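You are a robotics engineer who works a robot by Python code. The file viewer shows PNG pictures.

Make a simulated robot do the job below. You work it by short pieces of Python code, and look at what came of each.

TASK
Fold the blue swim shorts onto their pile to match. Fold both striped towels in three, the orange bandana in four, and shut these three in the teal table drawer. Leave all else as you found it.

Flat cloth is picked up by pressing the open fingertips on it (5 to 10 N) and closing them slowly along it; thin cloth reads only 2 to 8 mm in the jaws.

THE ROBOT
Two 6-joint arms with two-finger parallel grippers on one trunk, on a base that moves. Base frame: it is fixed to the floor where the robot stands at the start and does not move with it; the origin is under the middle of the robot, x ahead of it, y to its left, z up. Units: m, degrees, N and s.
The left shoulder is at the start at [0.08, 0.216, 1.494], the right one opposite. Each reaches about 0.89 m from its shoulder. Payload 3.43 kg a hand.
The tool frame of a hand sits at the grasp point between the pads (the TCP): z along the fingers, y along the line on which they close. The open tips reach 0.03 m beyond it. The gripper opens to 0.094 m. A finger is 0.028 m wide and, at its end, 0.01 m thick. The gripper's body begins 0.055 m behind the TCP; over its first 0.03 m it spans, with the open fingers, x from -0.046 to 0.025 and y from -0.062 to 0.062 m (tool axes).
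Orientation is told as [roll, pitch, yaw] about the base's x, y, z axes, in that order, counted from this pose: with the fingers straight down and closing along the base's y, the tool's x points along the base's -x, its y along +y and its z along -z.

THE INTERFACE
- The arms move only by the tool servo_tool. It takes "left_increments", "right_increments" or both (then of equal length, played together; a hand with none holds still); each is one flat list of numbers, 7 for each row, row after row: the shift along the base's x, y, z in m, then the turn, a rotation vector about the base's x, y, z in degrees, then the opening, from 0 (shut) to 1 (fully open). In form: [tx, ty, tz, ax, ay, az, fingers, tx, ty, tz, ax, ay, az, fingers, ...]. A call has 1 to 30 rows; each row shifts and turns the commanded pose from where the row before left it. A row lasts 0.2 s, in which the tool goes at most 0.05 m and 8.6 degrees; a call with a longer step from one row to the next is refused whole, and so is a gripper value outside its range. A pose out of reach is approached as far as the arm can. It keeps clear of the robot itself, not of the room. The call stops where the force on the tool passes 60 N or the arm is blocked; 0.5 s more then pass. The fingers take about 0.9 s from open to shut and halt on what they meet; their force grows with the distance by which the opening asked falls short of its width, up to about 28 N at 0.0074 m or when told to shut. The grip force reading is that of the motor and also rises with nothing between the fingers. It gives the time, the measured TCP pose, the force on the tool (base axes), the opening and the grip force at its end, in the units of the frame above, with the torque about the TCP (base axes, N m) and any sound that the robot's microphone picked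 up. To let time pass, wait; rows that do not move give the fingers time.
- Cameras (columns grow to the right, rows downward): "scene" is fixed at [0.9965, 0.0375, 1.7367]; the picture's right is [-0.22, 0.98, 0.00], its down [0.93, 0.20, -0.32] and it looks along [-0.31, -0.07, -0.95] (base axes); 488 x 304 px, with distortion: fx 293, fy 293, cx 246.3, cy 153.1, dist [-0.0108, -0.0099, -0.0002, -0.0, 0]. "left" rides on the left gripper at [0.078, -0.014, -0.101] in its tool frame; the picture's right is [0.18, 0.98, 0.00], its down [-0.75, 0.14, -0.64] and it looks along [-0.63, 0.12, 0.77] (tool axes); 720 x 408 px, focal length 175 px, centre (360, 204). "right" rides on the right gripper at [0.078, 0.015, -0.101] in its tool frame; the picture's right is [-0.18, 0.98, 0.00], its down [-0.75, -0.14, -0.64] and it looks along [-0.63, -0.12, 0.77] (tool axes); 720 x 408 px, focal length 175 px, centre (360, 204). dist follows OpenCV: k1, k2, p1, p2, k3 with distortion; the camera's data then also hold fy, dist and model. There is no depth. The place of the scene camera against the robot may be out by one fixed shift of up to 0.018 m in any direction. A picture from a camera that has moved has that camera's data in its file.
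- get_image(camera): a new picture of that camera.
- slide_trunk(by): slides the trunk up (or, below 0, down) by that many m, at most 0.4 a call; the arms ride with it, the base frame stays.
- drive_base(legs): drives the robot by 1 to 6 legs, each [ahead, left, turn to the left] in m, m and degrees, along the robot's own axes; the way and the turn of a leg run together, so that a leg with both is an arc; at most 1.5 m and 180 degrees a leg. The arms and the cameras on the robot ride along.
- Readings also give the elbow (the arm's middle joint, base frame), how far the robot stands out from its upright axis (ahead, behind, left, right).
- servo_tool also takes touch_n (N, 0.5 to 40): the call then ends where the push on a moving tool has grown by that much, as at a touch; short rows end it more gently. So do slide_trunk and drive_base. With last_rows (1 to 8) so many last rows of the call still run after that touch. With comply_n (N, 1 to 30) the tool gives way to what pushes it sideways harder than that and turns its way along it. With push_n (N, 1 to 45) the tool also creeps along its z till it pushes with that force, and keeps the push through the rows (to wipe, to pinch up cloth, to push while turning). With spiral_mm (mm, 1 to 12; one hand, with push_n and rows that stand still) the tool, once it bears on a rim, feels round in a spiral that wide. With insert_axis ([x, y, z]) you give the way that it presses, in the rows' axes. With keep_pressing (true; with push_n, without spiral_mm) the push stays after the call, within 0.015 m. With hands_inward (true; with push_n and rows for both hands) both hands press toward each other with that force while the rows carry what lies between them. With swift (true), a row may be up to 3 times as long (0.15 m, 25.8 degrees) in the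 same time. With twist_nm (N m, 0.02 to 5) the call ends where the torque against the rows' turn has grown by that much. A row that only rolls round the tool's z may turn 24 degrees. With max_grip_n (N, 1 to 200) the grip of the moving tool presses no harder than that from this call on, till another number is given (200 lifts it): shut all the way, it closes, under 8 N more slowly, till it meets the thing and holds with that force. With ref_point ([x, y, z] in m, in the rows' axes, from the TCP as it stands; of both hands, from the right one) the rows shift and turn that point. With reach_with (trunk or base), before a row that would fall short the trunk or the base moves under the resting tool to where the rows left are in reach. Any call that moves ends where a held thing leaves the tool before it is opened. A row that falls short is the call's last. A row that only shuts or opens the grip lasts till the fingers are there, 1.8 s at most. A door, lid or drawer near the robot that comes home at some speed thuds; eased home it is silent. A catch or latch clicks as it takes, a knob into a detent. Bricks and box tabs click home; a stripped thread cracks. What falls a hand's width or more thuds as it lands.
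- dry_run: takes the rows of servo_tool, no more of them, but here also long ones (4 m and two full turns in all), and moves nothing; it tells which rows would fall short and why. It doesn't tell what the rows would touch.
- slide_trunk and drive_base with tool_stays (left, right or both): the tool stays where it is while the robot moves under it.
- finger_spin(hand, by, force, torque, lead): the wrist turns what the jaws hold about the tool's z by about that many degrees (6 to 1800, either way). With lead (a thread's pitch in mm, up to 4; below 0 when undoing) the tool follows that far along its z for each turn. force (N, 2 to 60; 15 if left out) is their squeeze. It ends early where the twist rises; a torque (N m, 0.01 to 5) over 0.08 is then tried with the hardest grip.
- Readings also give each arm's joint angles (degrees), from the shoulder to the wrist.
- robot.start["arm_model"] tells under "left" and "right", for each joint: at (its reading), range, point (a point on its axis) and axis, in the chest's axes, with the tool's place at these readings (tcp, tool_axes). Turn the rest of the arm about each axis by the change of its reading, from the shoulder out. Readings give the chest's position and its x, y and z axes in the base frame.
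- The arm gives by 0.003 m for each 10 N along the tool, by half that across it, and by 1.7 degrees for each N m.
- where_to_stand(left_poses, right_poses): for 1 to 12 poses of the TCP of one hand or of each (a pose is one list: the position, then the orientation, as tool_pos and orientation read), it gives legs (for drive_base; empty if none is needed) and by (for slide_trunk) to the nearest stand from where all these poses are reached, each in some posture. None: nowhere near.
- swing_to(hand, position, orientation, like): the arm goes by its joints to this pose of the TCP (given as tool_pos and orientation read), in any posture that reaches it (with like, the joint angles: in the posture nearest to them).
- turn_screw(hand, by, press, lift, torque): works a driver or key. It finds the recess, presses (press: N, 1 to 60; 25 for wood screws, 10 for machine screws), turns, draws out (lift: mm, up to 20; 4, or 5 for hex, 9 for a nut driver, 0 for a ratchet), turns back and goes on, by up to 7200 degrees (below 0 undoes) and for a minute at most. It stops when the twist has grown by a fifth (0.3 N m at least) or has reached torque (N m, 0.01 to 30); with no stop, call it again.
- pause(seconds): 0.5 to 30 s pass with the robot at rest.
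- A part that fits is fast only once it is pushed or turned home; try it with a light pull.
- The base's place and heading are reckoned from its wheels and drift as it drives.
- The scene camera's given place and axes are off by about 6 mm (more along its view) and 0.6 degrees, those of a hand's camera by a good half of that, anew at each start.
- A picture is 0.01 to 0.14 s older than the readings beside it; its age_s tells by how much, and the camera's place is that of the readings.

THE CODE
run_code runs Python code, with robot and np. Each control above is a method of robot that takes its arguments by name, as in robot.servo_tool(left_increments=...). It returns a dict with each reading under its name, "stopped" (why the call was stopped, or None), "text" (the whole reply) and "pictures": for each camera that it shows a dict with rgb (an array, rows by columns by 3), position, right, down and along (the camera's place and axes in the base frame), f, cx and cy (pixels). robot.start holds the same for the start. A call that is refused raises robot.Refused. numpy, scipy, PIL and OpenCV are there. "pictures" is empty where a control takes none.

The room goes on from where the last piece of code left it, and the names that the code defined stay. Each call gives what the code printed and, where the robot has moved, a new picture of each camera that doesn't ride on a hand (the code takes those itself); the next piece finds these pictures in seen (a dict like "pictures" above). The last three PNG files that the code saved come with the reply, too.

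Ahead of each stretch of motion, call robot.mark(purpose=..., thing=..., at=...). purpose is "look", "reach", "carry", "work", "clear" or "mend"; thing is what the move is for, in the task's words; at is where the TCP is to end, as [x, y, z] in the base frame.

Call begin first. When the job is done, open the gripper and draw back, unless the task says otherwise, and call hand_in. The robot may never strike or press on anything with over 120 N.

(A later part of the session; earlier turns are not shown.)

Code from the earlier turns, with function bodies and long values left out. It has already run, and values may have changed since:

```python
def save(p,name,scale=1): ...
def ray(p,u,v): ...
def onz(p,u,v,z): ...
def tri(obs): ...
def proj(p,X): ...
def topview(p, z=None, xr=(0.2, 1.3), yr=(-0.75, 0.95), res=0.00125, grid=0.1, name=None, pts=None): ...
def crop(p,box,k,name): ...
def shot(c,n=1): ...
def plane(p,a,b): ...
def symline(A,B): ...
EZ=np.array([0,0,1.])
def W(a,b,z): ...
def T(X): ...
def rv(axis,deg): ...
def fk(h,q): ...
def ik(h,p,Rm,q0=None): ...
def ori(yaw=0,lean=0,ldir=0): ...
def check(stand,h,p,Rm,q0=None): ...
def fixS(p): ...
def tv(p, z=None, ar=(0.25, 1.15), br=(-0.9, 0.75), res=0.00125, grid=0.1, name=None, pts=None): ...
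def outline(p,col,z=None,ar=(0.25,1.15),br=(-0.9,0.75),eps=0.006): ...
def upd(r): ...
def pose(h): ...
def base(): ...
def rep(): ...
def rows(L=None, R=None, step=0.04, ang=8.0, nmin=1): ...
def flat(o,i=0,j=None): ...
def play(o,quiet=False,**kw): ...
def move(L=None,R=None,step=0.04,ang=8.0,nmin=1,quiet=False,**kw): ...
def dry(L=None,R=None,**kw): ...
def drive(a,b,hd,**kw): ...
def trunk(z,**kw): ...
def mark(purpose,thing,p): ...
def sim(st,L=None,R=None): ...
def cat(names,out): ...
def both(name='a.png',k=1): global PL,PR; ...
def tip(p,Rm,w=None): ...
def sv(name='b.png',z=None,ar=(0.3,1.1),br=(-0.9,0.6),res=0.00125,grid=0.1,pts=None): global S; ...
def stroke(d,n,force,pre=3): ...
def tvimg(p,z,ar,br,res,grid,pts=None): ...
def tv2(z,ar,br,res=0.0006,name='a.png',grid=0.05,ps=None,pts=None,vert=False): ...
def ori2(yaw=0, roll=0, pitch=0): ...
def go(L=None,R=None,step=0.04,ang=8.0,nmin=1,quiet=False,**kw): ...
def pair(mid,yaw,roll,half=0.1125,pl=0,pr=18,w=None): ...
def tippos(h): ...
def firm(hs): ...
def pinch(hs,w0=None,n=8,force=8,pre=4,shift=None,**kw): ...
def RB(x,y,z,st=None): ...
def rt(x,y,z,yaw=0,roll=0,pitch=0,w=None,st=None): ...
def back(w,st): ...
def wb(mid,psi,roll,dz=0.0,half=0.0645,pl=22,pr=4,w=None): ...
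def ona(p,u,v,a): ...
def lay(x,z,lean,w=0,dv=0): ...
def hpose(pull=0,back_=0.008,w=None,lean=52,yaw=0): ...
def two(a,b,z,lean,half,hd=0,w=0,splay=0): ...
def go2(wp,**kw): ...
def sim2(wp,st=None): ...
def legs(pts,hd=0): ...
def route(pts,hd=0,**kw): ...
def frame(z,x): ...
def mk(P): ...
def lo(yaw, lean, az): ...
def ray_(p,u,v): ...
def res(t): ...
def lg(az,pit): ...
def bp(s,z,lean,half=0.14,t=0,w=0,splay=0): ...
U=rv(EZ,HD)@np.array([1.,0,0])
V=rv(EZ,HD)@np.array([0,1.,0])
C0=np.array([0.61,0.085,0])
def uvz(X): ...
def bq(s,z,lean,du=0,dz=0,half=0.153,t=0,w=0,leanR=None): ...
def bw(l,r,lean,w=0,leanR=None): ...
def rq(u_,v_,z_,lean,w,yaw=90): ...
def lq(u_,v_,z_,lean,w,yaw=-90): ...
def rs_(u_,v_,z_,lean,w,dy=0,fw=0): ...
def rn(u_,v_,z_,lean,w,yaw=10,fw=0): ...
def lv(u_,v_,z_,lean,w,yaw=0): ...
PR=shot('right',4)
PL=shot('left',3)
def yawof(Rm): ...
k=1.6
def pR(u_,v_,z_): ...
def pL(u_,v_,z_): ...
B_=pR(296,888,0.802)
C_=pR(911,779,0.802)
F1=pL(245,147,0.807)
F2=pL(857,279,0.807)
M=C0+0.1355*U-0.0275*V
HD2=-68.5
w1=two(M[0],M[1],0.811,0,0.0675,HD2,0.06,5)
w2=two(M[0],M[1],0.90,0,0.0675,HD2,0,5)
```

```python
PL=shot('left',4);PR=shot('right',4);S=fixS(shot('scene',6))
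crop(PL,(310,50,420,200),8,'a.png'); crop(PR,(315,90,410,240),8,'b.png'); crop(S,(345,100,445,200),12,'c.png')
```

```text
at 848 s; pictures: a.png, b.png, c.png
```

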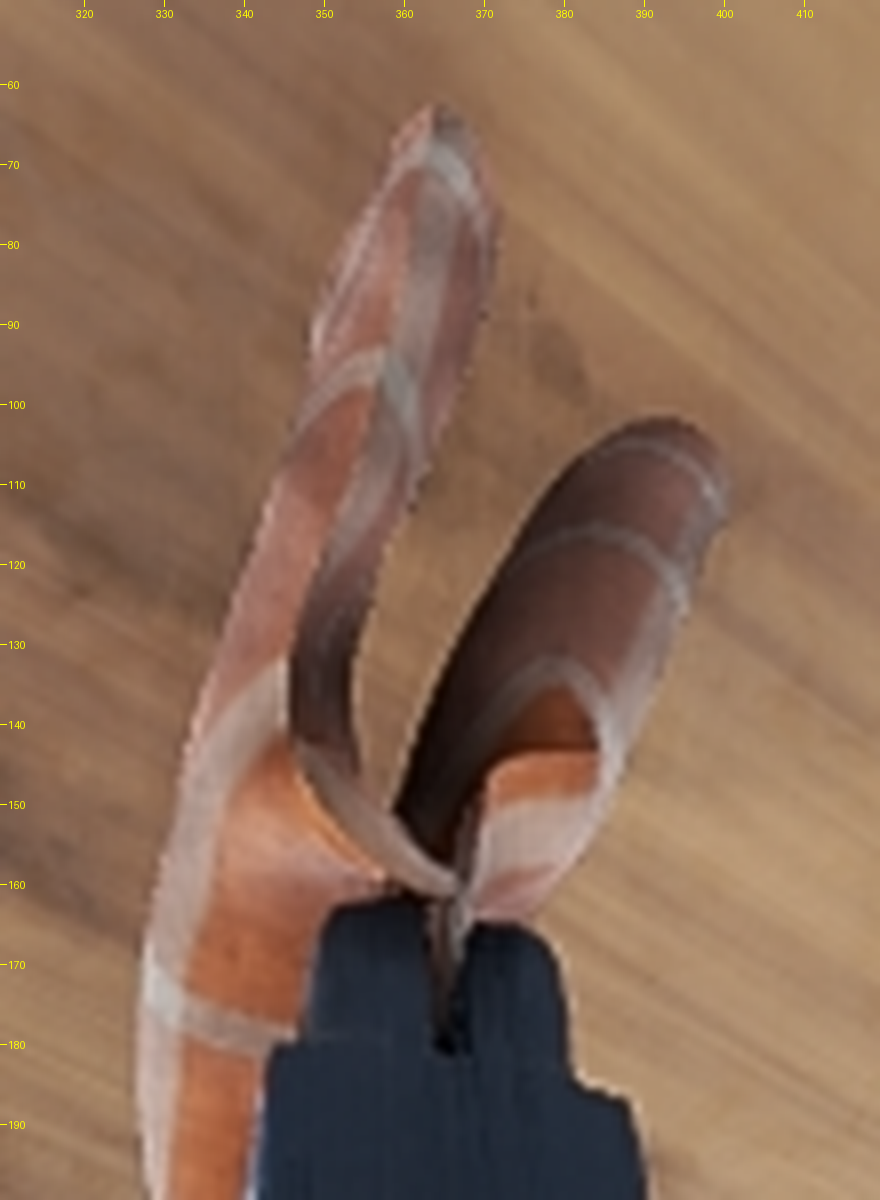

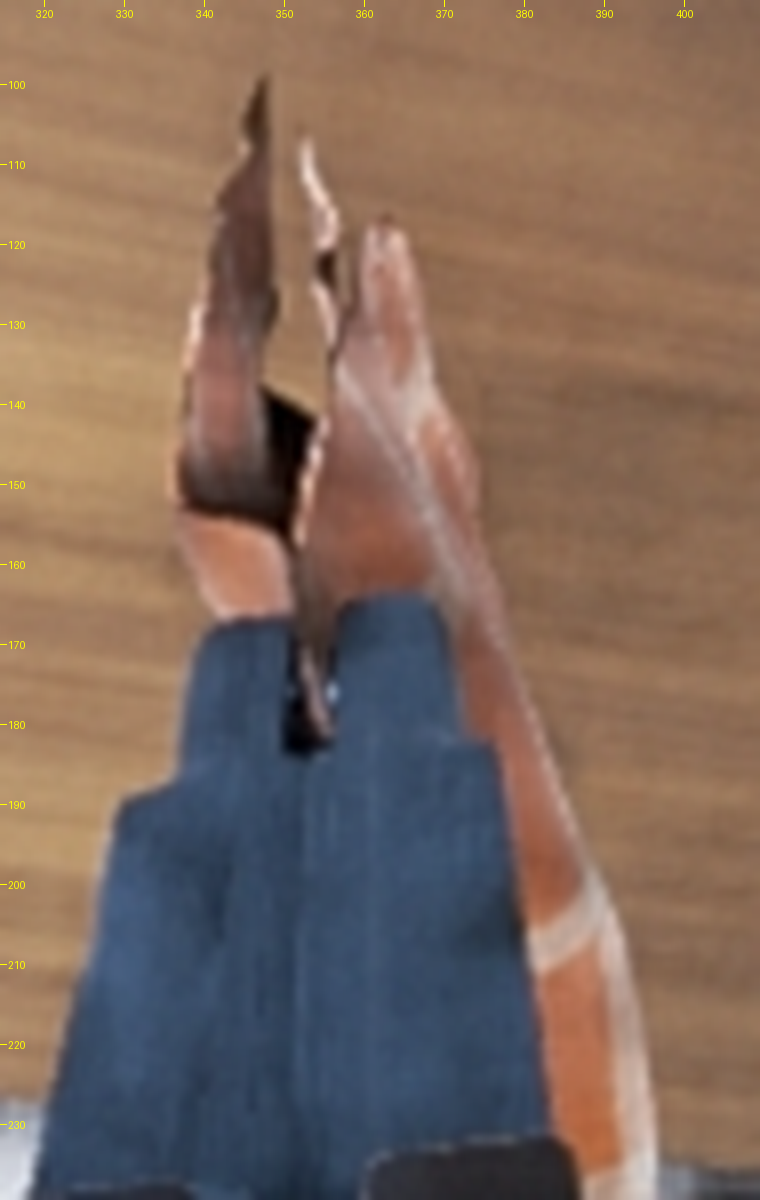

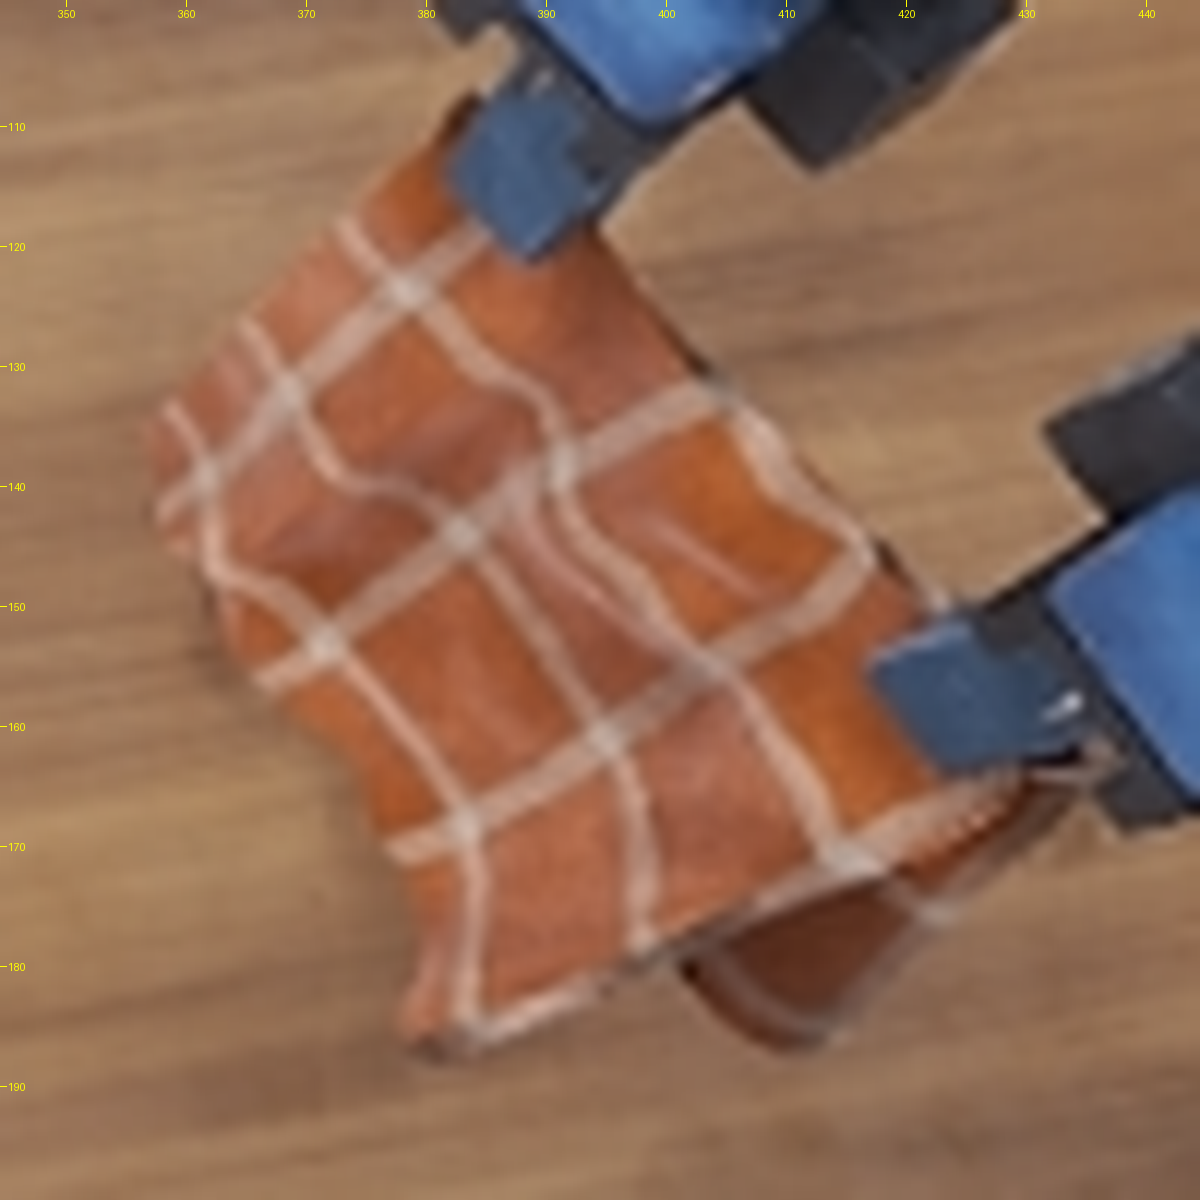

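```python
print(uvz(tippos('left')),uvz(tippos('right')))
for nm,o in (('foldCD',[(PL,363,63),(S,411,187)]),('foldAB',[(PL,393,102),(S,381,188)]),('B/A',[(PR,347,99),(S,357,135)])):
    X,e=tri(o); print(nm,uvz(T(X)),e)
for uv in ((353,107),(362,117)):
    print(uv,[uvz(T(onz(PR,*uv,z_))) for z_ in (0.86,0.88)])
print(proj(S,W(*tippos('left'))),proj(S,W(*tippos('right'))))
BC=-0.534
for zc in (1.28,1.33):
    st=(-0.30,-0.53,0,zc); print(zc)
    wp=[two(0.29,BC,0.875,25,0.07,0,0,0),two(0.225,BC,0.855,28,0.07,0,0,0),two(0.11,BC,0.72,40,0.07,0,0,0),two(0.065,BC,0.725,40,0.07,0,0.03,0)]
    sim(st,[w[0] for w in wp],[w[1] for w in wp])
```

```text
[ 0.202 -0.027  1.035] [ 0.067 -0.03   1.034]
foldCD [ 0.263 -0.015  0.906] [0.0006, 0.0006]
foldAB [ 0.223 -0.07   0.863] [0.0011, 0.0011]
B/A [ 0.047 -0.04   0.878] [0.0042, 0.0042]
(353, 107) [array([ 0.06 , -0.036,  0.86 ]), array([ 0.054, -0.035,  0.88 ])]
(362, 117) [array([ 0.077, -0.025,  0.86 ]), array([ 0.07 , -0.024,  0.88 ])]
[418.8142 158.1307] [383.9979 116.6031]
1.28
left [ 0.277 -0.464  0.902] [-20.  18.   0. 104.  -8. -99. -73.] err 0.0 elbow [-0.08 -0.37  0.95]
left [ 0.211 -0.464  0.881] [-24.   7.   0. 116. -11. -96. -70.] err 0.0 elbow [-0.15 -0.35  0.92]
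left [ 0.091 -0.464  0.743] [-40. -19.   0. 111. -28. -62. -44.] err 0.0 elbow [-0.29 -0.26  0.93]
left [ 0.046 -0.464  0.748] [-48. -25.   0. 116. -32. -66. -35.] err 0.0 elbow [-0.3  -0.23  0.94]
right [ 0.277 -0.604  0.902] [-19.  18.   0. 105.  -8. -99. -74.] err 0.0 elbow [-0.08 -0.7   0.95]
right [ 0.211 -0.604  0.881] [-23.   6.   0. 116. -11. -96. -71.] err 0.0 elbow [-0.15 -0.72  0.92]
right [ 0.091 -0.604  0.743] [-38. -20.   0. 112. -27. -61. -45.] err 0.0 elbow [-0.29 -0.8   0.93]
right [ 0.046 -0.604  0.748] [-47. -26.   0. 116. -31. -65. -36.] err 0.0 elbow [-0.3  -0.83  0.94]
1.33
left [ 0.277 -0.464  0.902] [-20.  16.   0.  99.  -8. -91. -72.] err 0.0 elbow [-0.1  -0.36  0.99]
left [ 0.211 -0.464  0.881] [-24.   4.   0. 110. -11. -87. -68.] err 0.0 elbow [-0.16 -0.34  0.97]
left [ 0.091 -0.464  0.743] [-40. -18.   0. 101. -30. -55. -39.] err 0.0 elbow [-0.28 -0.26  0.97]
left [ 0.046 -0.464  0.748] [-48. -23.   0. 106. -34. -58. -30.] err 0.0 elbow [-0.29 -0.23  0.98]
right [ 0.277 -0.604  0.902] [-19.  15.   0.  99.  -8. -91. -73.] err 0.0 elbow [-0.1  -0.7   0.99]
right [ 0.211 -0.604  0.881] [-23.   3.   0. 110. -11. -87. -69.] err 0.0 elbow [-0.17 -0.72  0.97]
right [ 0.091 -0.604  0.743] [-38. -19.   0. 102. -30. -54. -40.] err 0.0 elbow [-0.28 -0.8   0.98]
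right [ 0.046 -0.604  0.748] [-47. -24.   0. 106. -34. -57. -31.] err 0.0 elbow [-0.3  -0.83  0.98]
at 848 s; pictures: none, as the robot has not moved
```

```python
a0,b0,h0,_=base(); c=np.array([a0,b0,0])+rv(EZ,h0)@np.array([0.59,-0.004,0])
m=(M+c)/2
wp=[two(m[0],m[1],1.04,13,0.069,(HD2+h0)/2,0,3),two(c[0],c[1],1.045,24,0.07,h0,0,1)]
mark('carry','orange bandana',(0.29,BC,0.90))
go2(wp,step=0.025,ang=6)
print(legs([(-0.30,0.0),(-0.30,-0.53)],0))
route([(-0.30,0.0),(-0.30,-0.53)])
S=fixS(shot('scene',5)); both('a.png',1.6); crop(S,(80,0,260,140),7,'c.png')
```

```text
t 850.0 stopped: None base [  0.153   0.165 -25.35    1.495]
  left [ 0.7032 -0.0233  1.0734] z [ 0.36 -0.19 -0.91] y [ 0.83 -0.39  0.41] F [0.6 0.2 1.2] w 0.0022 g 27.9 q [-20.  16.   0.  99.  -7. -92. -72.]
  right [ 0.642  -0.1497  1.0729] z [ 0.38 -0.16 -0.91] y [-0.82  0.39 -0.41] F [1.5 1.7 1.1] w 0.0029 g 27.6 q [-18.  15.   0. 100.  -6. -92. -73.]
  > left joints allow a turn about the tool's z of: [100.0, -240.0]
  > right joints allow a turn about the tool's z of: [240.0, -90.0]
  > stops so far: 2, the hardest at 60 N
[[-0.4086111955749448, -0.2626683099689747, 25.35], [0.0, -0.53, 0.0]]
t 856.6 stopped: None base [-0.288 -0.539  0.55   1.495]
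  left [ 0.2873 -0.4687  1.0731] z [ 0.41 -0.02 -0.91] y [0.91 0.01 0.41] F [0.  0.  1.5] w 0.0022 g 28.0 q [-20.  16.   0.  99.  -7. -92. -72.]
  right [ 0.2883 -0.6092  1.0731] z [ 0.41  0.02 -0.91] y [-0.91 -0.01 -0.41] F [-1.3  0.8  1.5] w 0.0029 g 28.2 q [-18.  15.   0. 100.  -7. -92. -73.]
  > stops so far: 2, the hardest at 60 N
at 858 s; pictures: scene, a.png, c.png
```

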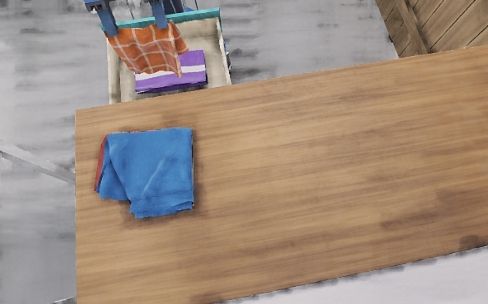

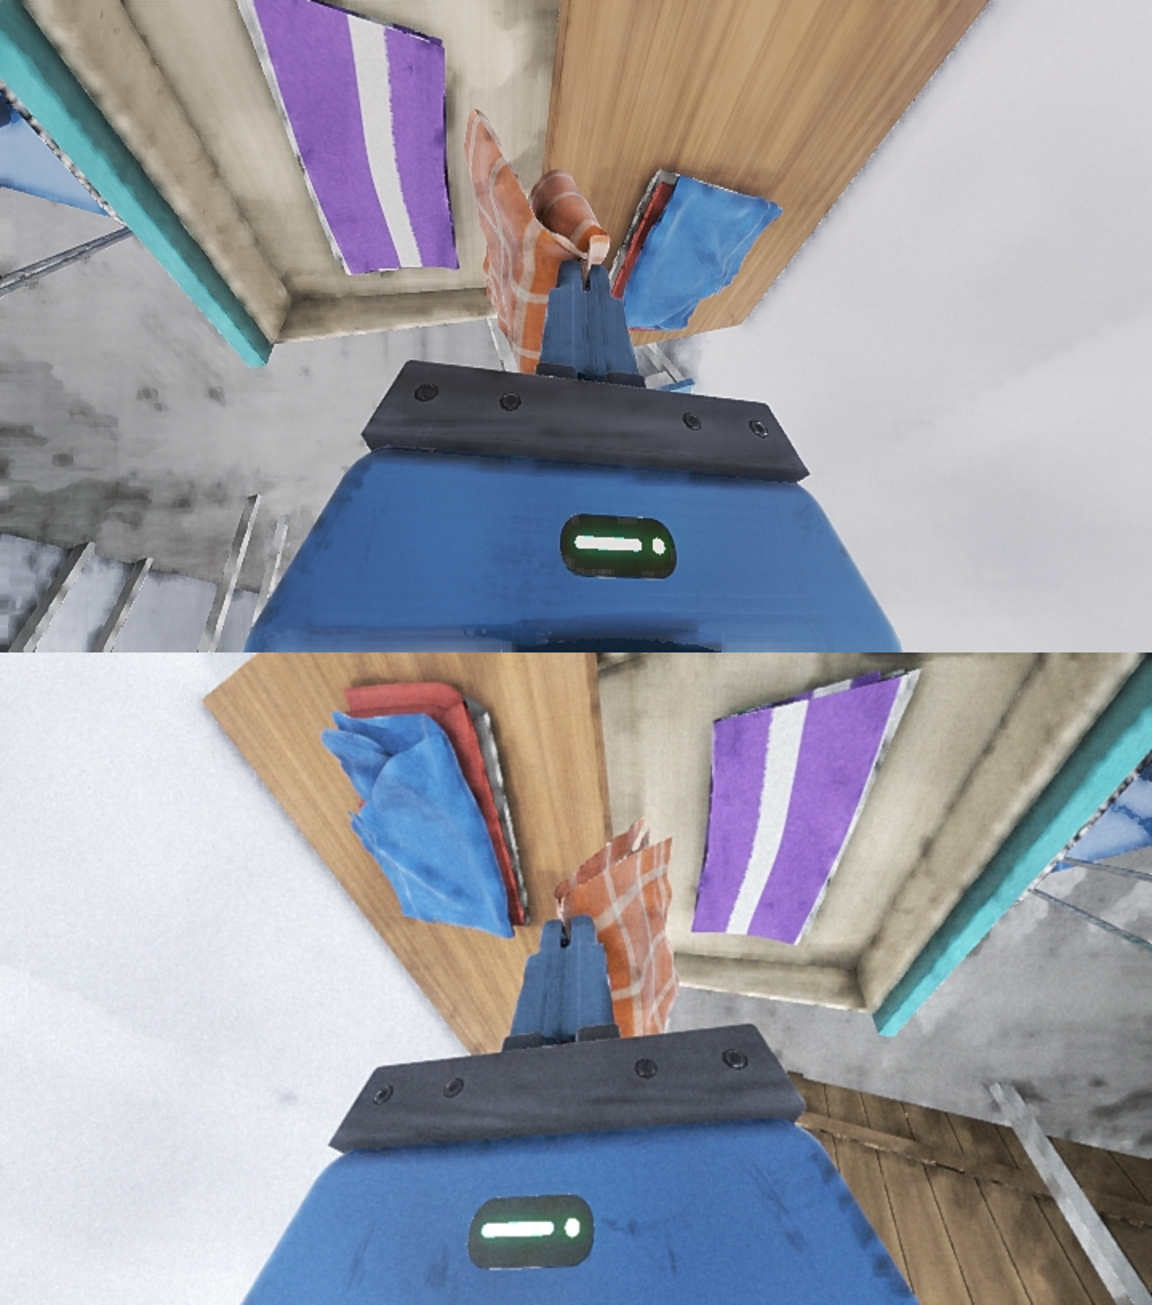

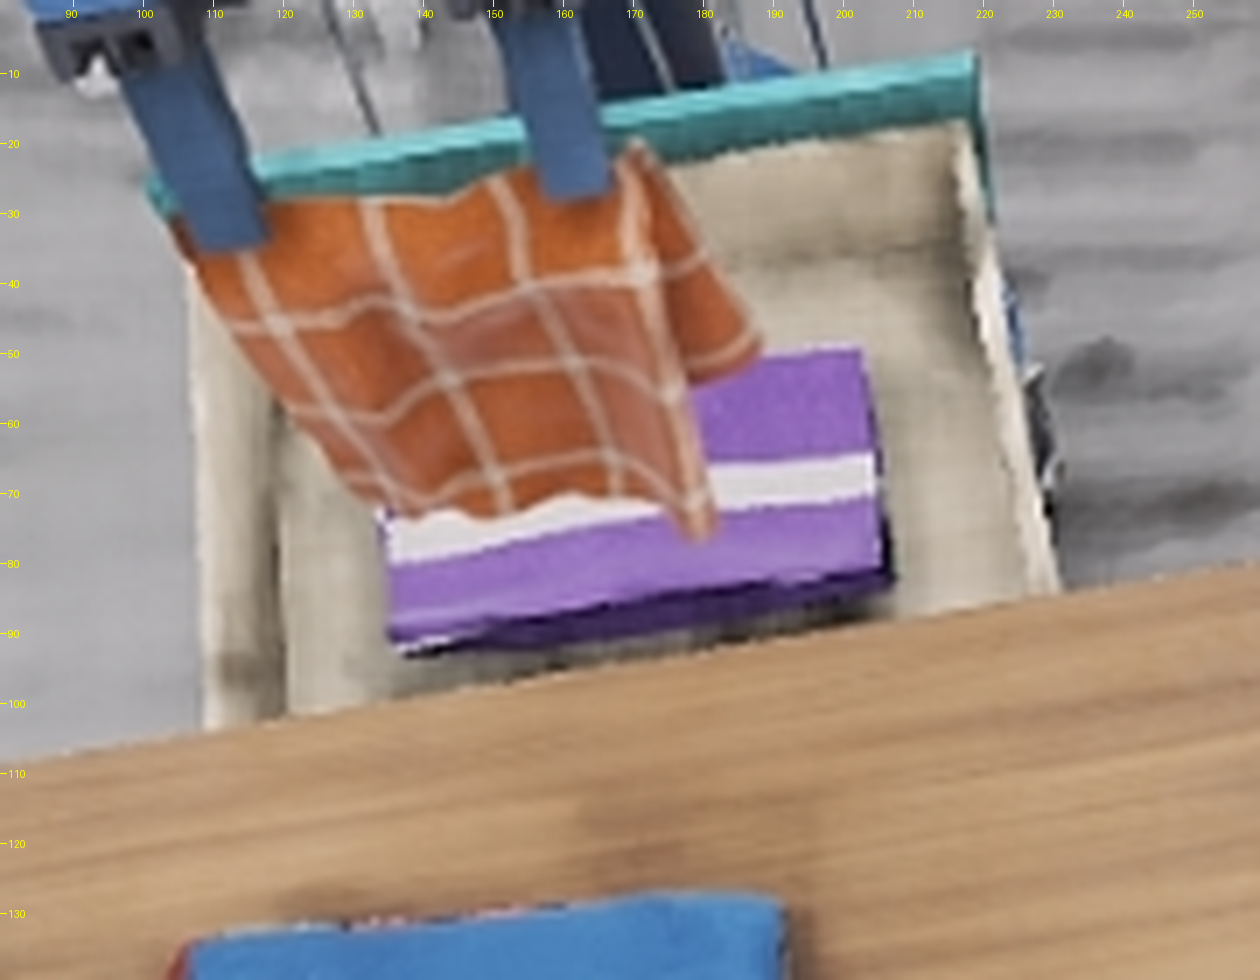

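```python
k=1.6
print('stack R',[pR(*uv,0.683).round(3) for uv in ((714,720),(915,672),(692,932),(798,943))])
print('stack L',[pL(*uv,0.683).round(3) for uv in ((444,42),(458,268),(347,274),(252,3))])
for nm,o in (('far-left',[(PL,444/k,42/k),(PR,692/k,932/k-408)]),('far-right',[(PL,458/k,268/k),(PR,714/k,720/k-408)]),('near-right',[(PL,347/k,274/k),(PR,915/k,672/k-408)]),
   ('foldCD',[(PL,476/k,110/k),(S,188,49)]),('foldAB',[(PL,553/k,170/k),(S,179.5,77)]),('A',[(PR,642/k,819/k-408),(S,128,70)]),('D',[(PR,671/k,838/k-408),(S,129,55)])):
    X,e=tri(o); print(nm,T(X).round(3),e)
print('table edge',pR(598,660,0.8).round(3),pR(609,830,0.8).round(3),pL(560,5,0.8).round(3),pL(543,170,0.8).round(3))
print('front inner top',pR(1140,665,0.77).round(3),pR(873,1017,0.77).round(3),pL(20,10,0.77).round(3),pL(271,345,0.77).round(3))
print(tippos('left'),tippos('right'),proj(S,W(*tippos('left'))),proj(S,W(*tippos('right'))))
crop(PR,(180,10,360,200),7,'a.png')
```

```text
stack R [array([ 0.271, -0.675,  0.683]), array([ 0.104, -0.678,  0.683]), array([ 0.271, -0.383,  0.683]), array([ 0.109, -0.376,  0.683])]
stack L [array([ 0.274, -0.385,  0.683]), array([ 0.268, -0.678,  0.683]), array([ 0.107, -0.68 ,  0.683]), array([ 0.114, -0.394,  0.683])]
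far-left [ 0.272 -0.385  0.687] [0.0018, 0.0018]
far-right [ 0.269 -0.675  0.687] [0.0014, 0.0014]
near-right [ 0.107 -0.678  0.687] [0.0013, 0.0013]
foldCD [ 0.272 -0.418  0.903] [0.0009, 0.0009]
foldAB [ 0.351 -0.462  0.865] [0.0013, 0.0013]
A [ 0.306 -0.628  0.887] [0.0012, 0.0012]
D [ 0.274 -0.615  0.917] [0.0038, 0.0038]
table edge [ 0.364 -0.738  0.8  ] [ 0.369 -0.597  0.8  ] [ 0.364 -0.341  0.8  ] [ 0.365 -0.477  0.8  ]
front inner top [ 0.018 -0.66   0.77 ] [ 0.015 -0.321  0.77 ] [ 0.016 -0.426  0.77 ] [ 0.02  -0.732  0.77 ]
[ 0.2996 -0.4691  1.0457] [ 0.3006 -0.6086  1.0458] [162.184   27.5754] [114.0358  35.1006]
at 858 s; pictures: a.png
```

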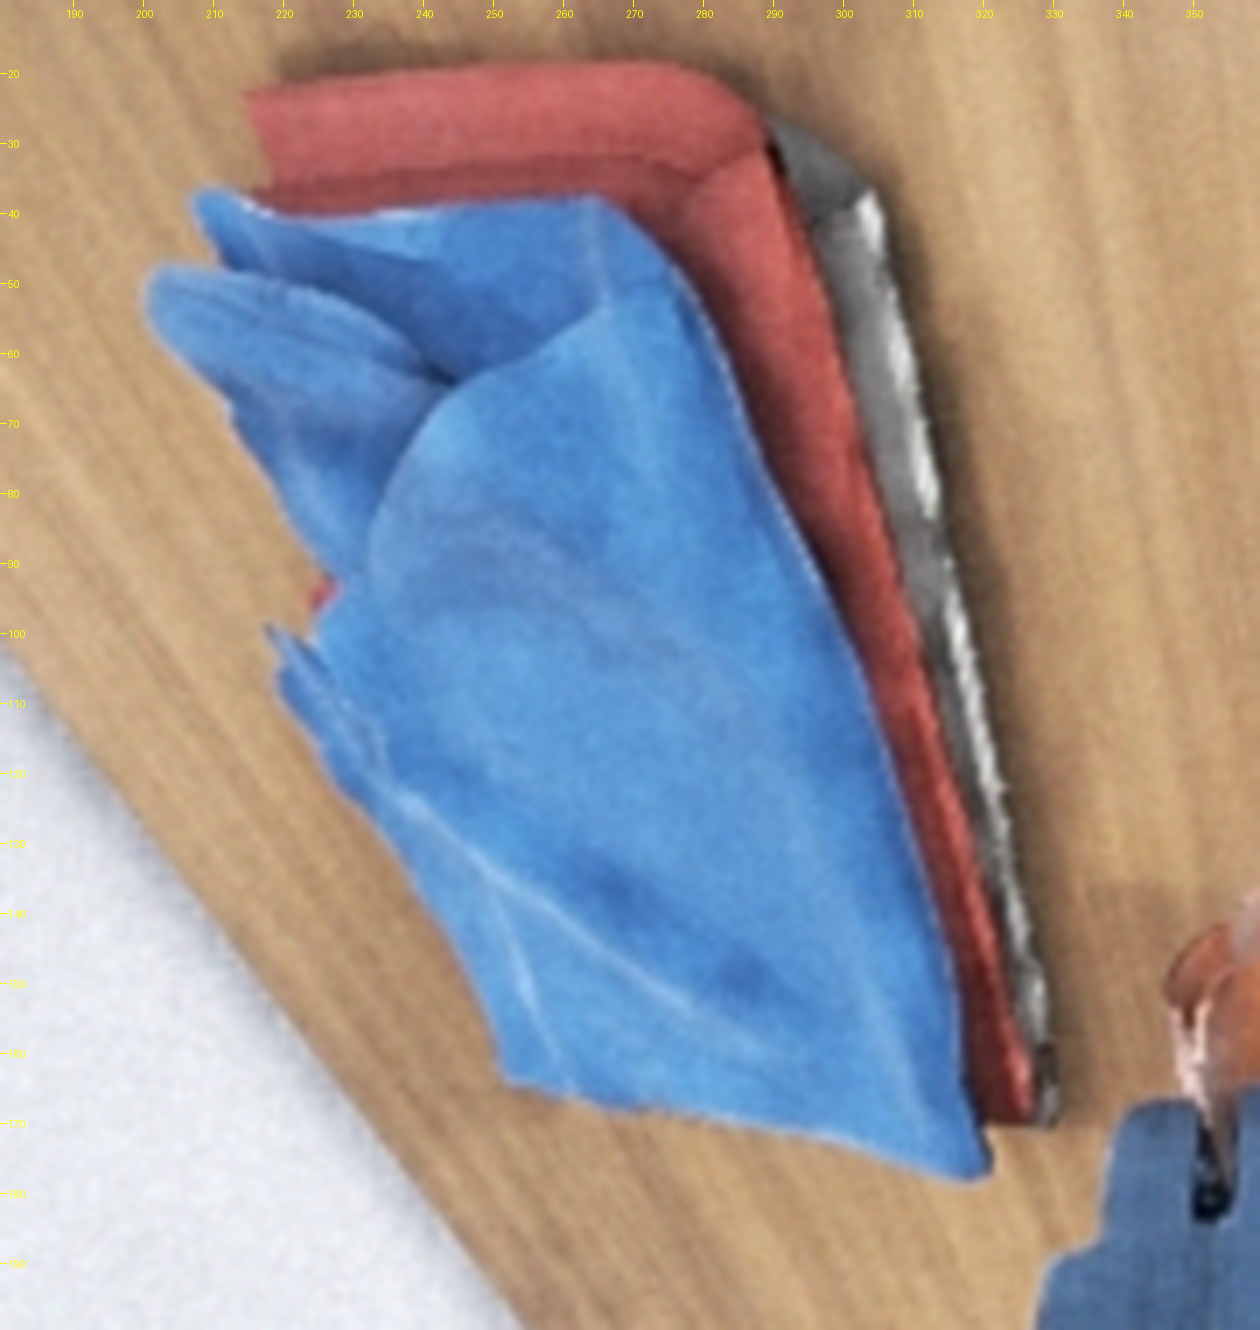

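```python
BC=-0.534
wp=[two(0.303,BC,0.824,23,0.07,0,0,1),two(0.25,BC,0.818,24,0.07,0,0,1),two(0.19,BC,0.783,24,0.07,0,0,0),two(0.146,BC,0.74,23,0.07,0,0,0),two(0.126,BC,0.716,22,0.07,0,0,0)]
mark('carry','orange bandana',wp[-1][0][0])
trunk(1.30)
go2(wp,step=0.016)
S=fixS(shot('scene',5)); both('a.png',1.6); crop(S,(90,0,240,120),8,'c.png')
```

```text
t 860.4 stopped: None base [-0.288 -0.54   0.55   1.3  ]
  left [ 0.2871 -0.471   0.8789] z [ 0.41 -0.01 -0.91] y [0.91 0.01 0.41] F [1.2 0.7 2. ] w 0.0022 g 27.5 q [-20.  16.   0.  99.  -7. -92. -72.]
  right [ 0.2886 -0.6109  0.8792] z [ 0.41  0.02 -0.91] y [-0.91 -0.01 -0.41] F [0.3 1.2 1.3] w 0.0029 g 28.0 q [-18.  16.   0. 100.  -7. -92. -73.]
  > stops so far: 2, the hardest at 60 N
t 865.3 stopped: None base [-0.288 -0.54   0.55   1.3  ]
  left [ 0.1156 -0.463   0.7438] z [ 0.38 -0.   -0.93] y [0.93 0.   0.38] F [ 2.8 -1.6  1.2] w 0.0022 g 27.7 q [-29. -11.   0. 107. -10. -76. -61.]
  right [ 0.1147 -0.6036  0.7422] z [ 0.38  0.01 -0.93] y [-0.93 -0.   -0.38] F [1.2 0.9 2.5] w 0.0029 g 28.7 q [-31. -11.   0. 106. -12. -77. -57.]
  > left joints allow a turn about the tool's z of: [110.0, -230.0]
  > right joints allow a turn about the tool's z of: [230.0, -110.0]
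  > stops so far: 2, the hardest at 60 N
at 865 s; pictures: scene, a.png, c.png
```

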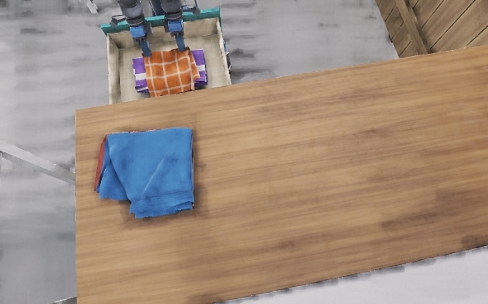

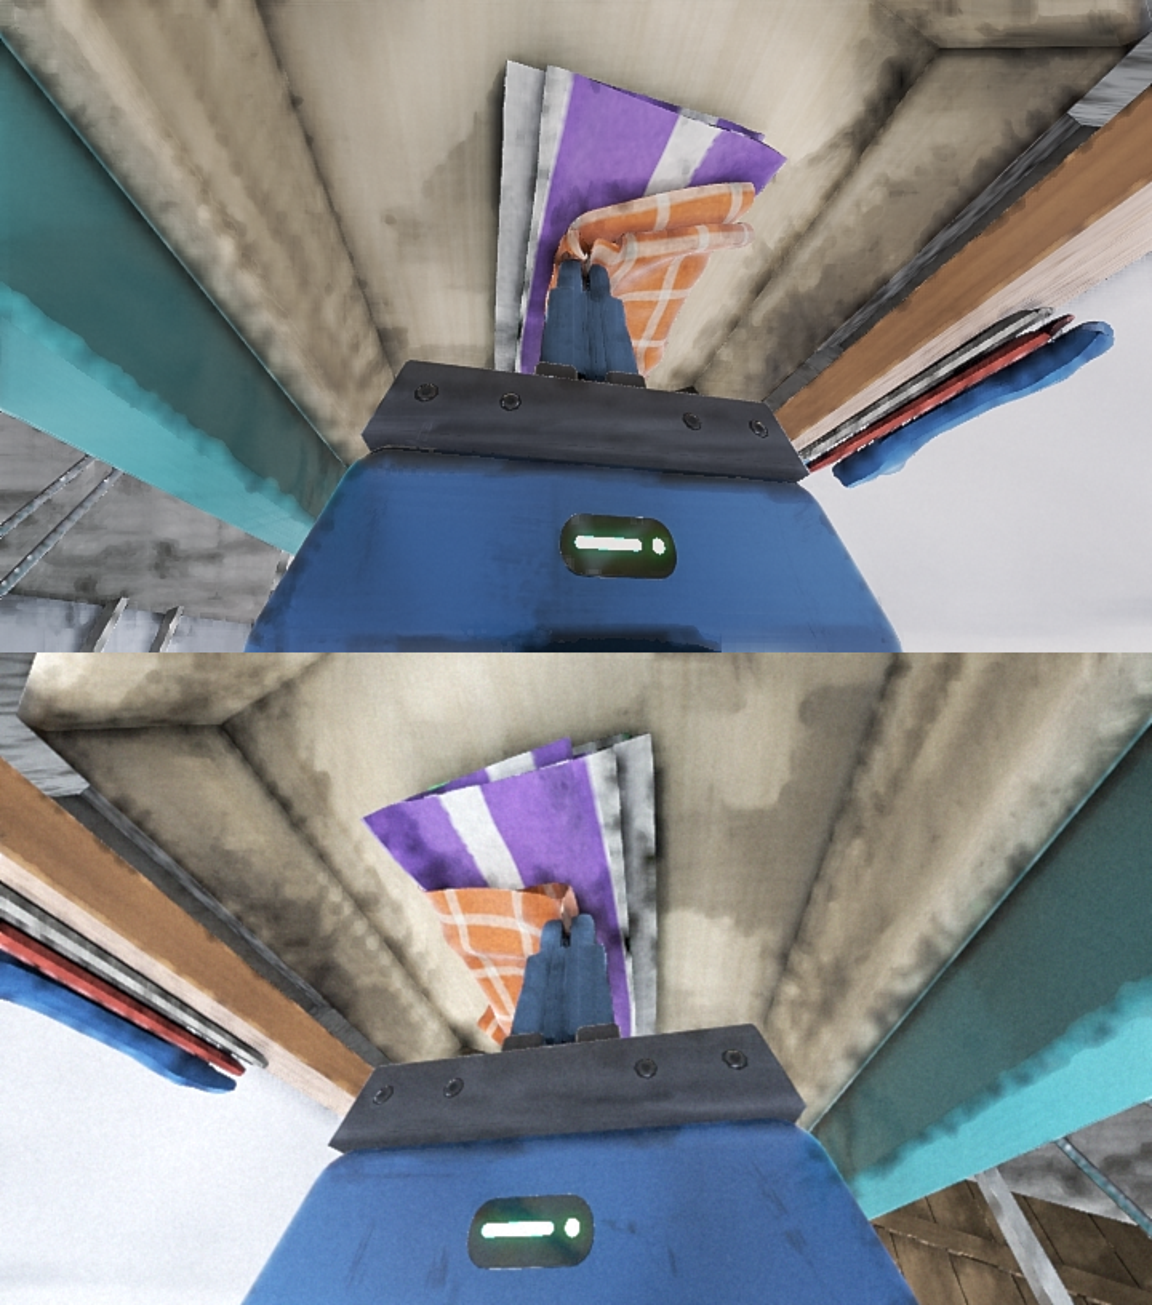

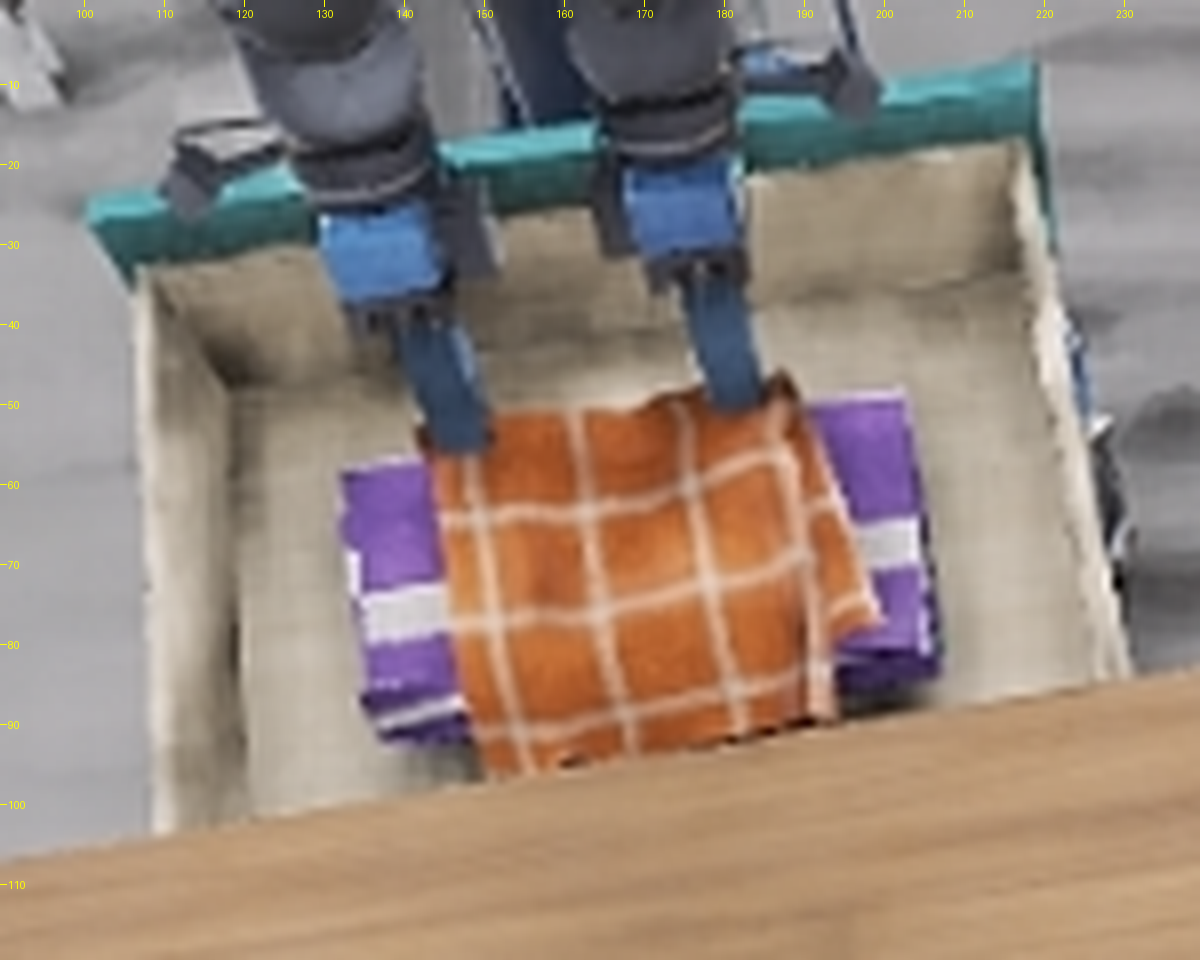

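```python
L=[tip((0.102,-0.466,0.719),ori2(-90+4,14,0),0)]; R=[tip((0.116,-0.605,0.716),ori2(90+4,-18,0),0)]
mark('carry','orange bandana',L[0][0])
go(L,R,step=0.006)
S=fixS(shot('scene',5)); PL=shot('left',3); PR=shot('right',3)
crop(PL,(300,80,500,250),7,'a.png'); crop(PR,(230,100,430,260),7,'b.png'); crop(S,(110,10,230,110),10,'c.png')
```

```text
t 866.7 stopped: None base [-0.288 -0.54   0.55   1.3  ]
  left [ 0.0951 -0.4658  0.7486] z [ 0.24  0.01 -0.97] y [0.97 0.07 0.24] F [ 1.9 -1.6  1.3] w 0.0022 g 28.4 q [-30. -10.   0. 108.  -7. -87. -58.]
  right [ 0.1069 -0.6057  0.7454] z [ 0.31  0.02 -0.95] y [-0.95 -0.06 -0.31] F [0.1 1.1 1.1] w 0.0029 g 28.3 q [-30. -10.   0. 108.  -8. -81. -63.]
  > left joints allow a turn about the tool's z of: [110.0, -230.0]
  > right joints allow a turn about the tool's z of: [230.0, -100.0]
  > stops so far: 2, the hardest at 60 N
at 867 s; pictures: scene, a.png, b.png, c.png
```

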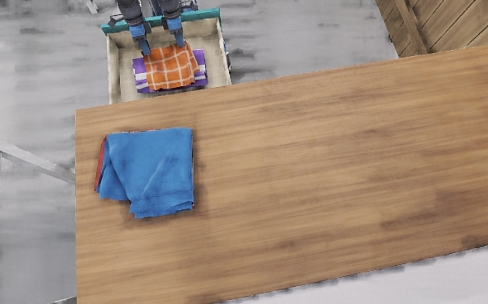

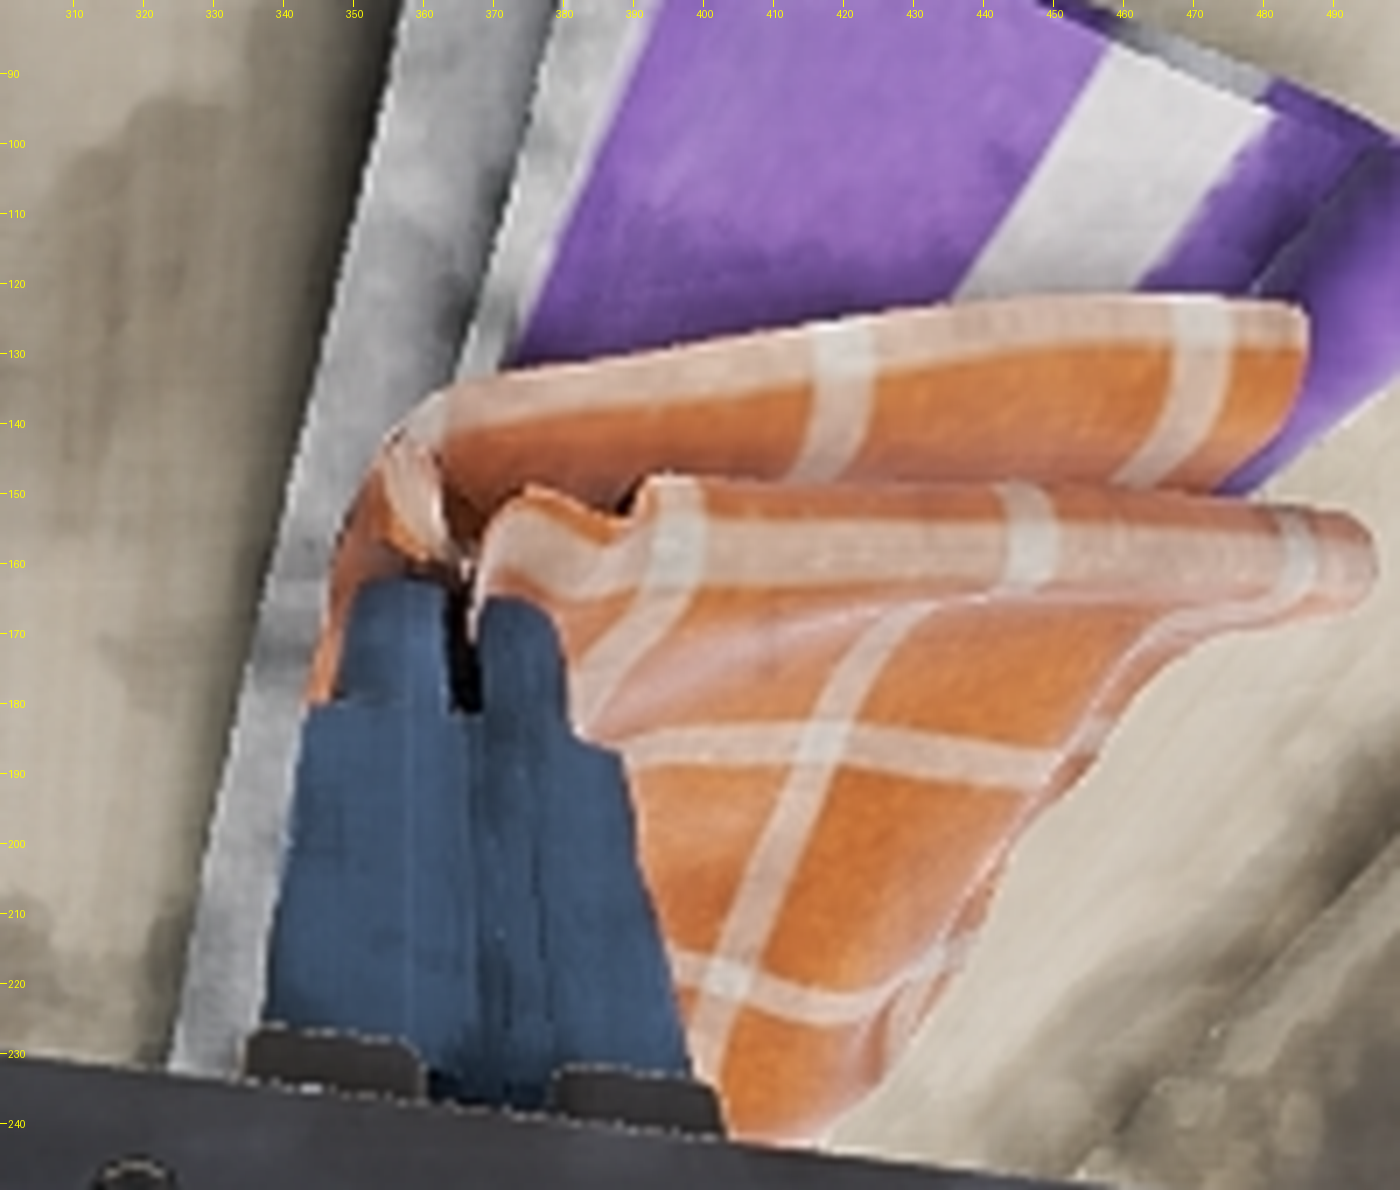

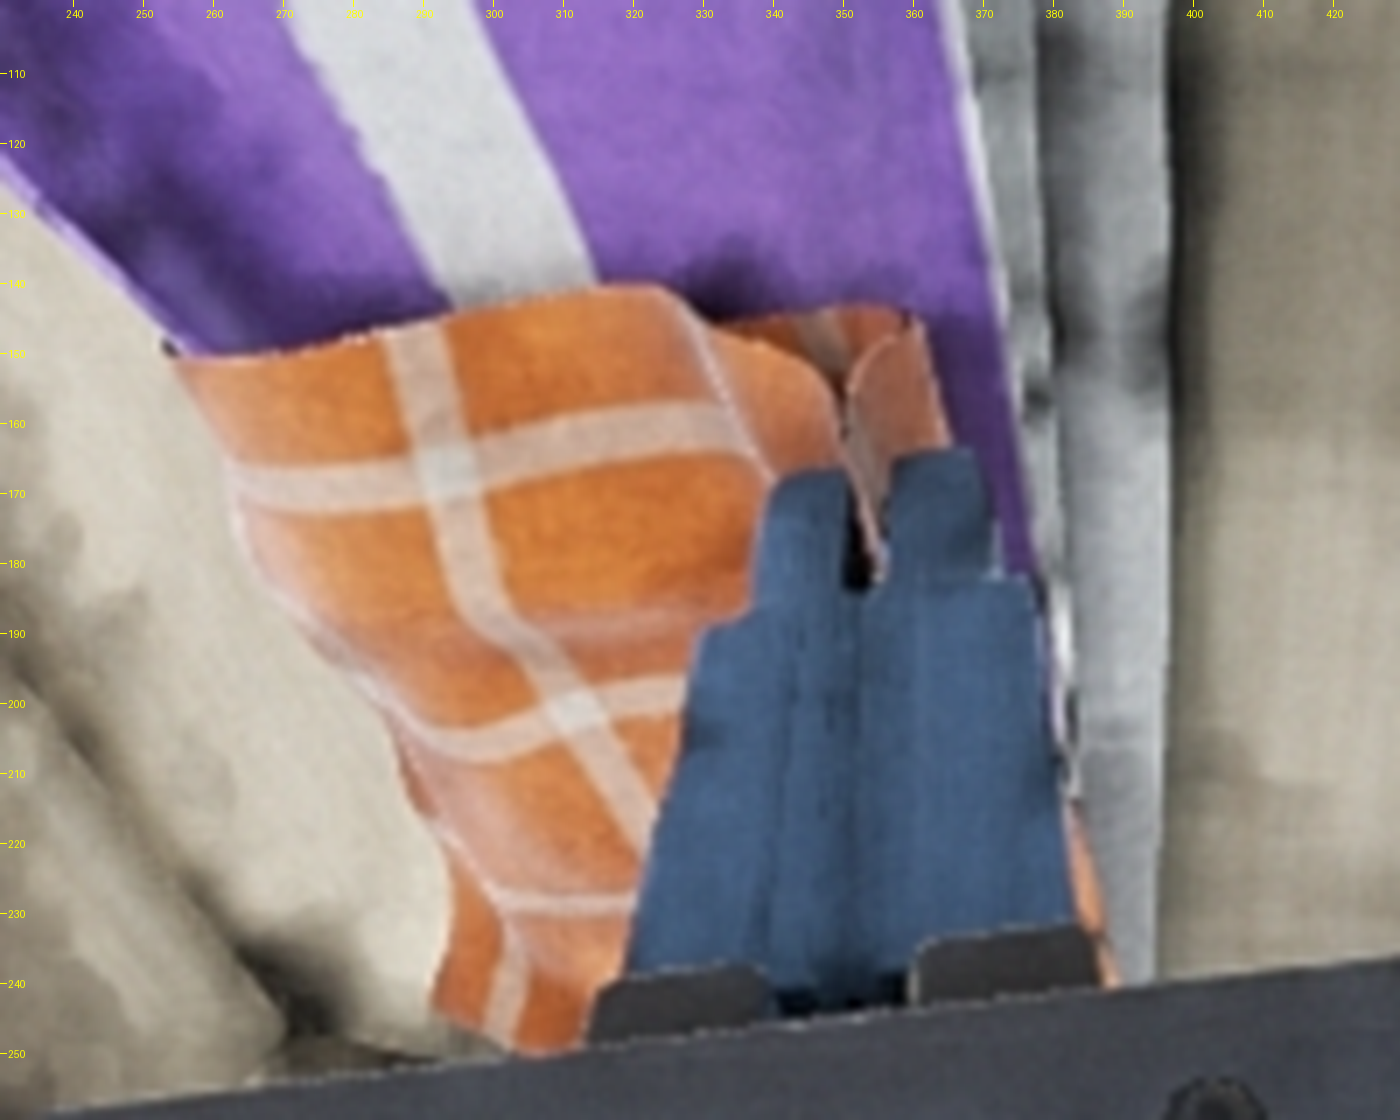

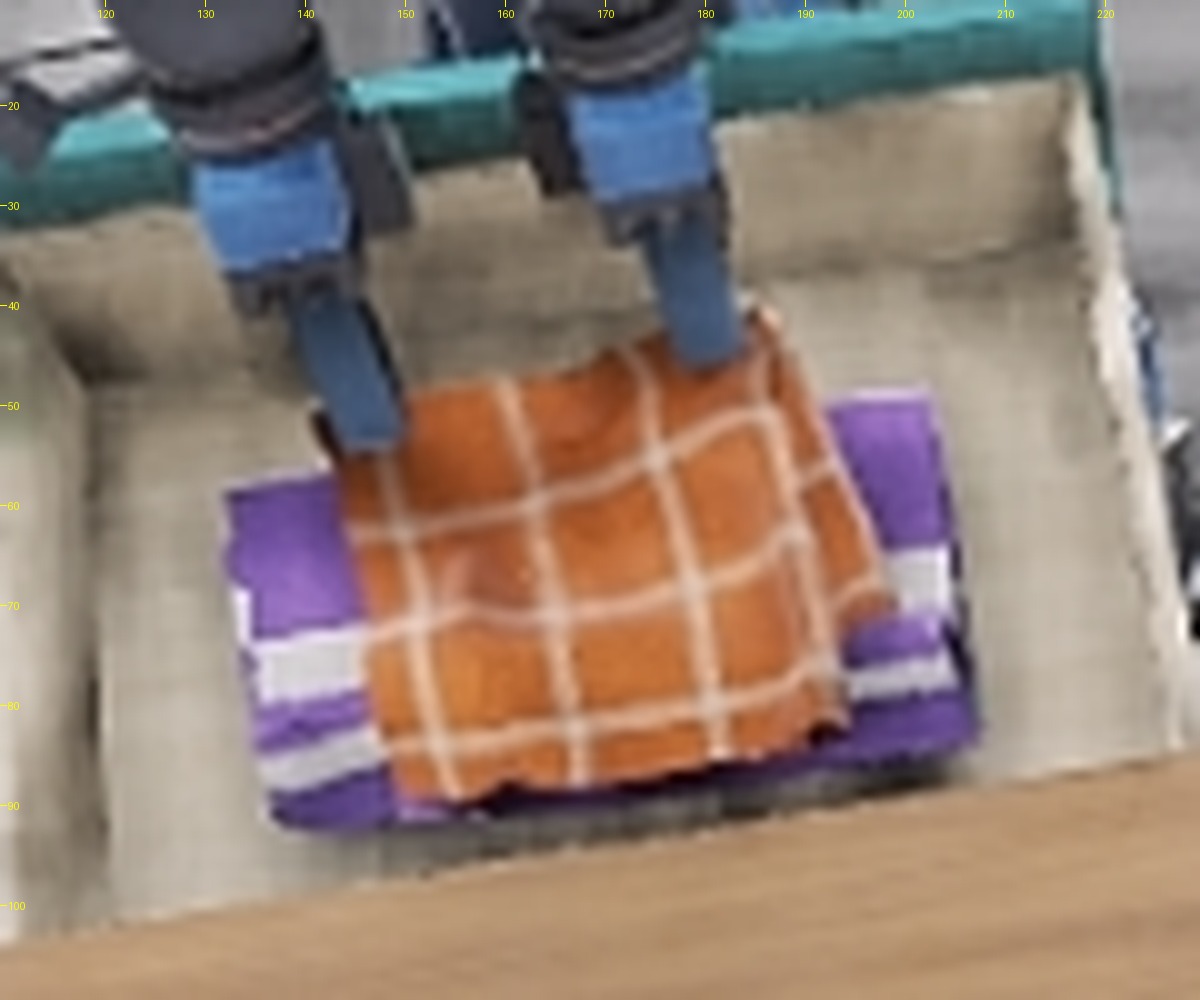

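```python
both('a.png',1.6)
print(tippos('left'),tippos('right'),base())
```

```text
[ 0.1022 -0.4654  0.7195] [ 0.1161 -0.6052  0.7169] [-0.2876 -0.5397  0.55    1.3   ]
at 867 s; pictures: a.png
```

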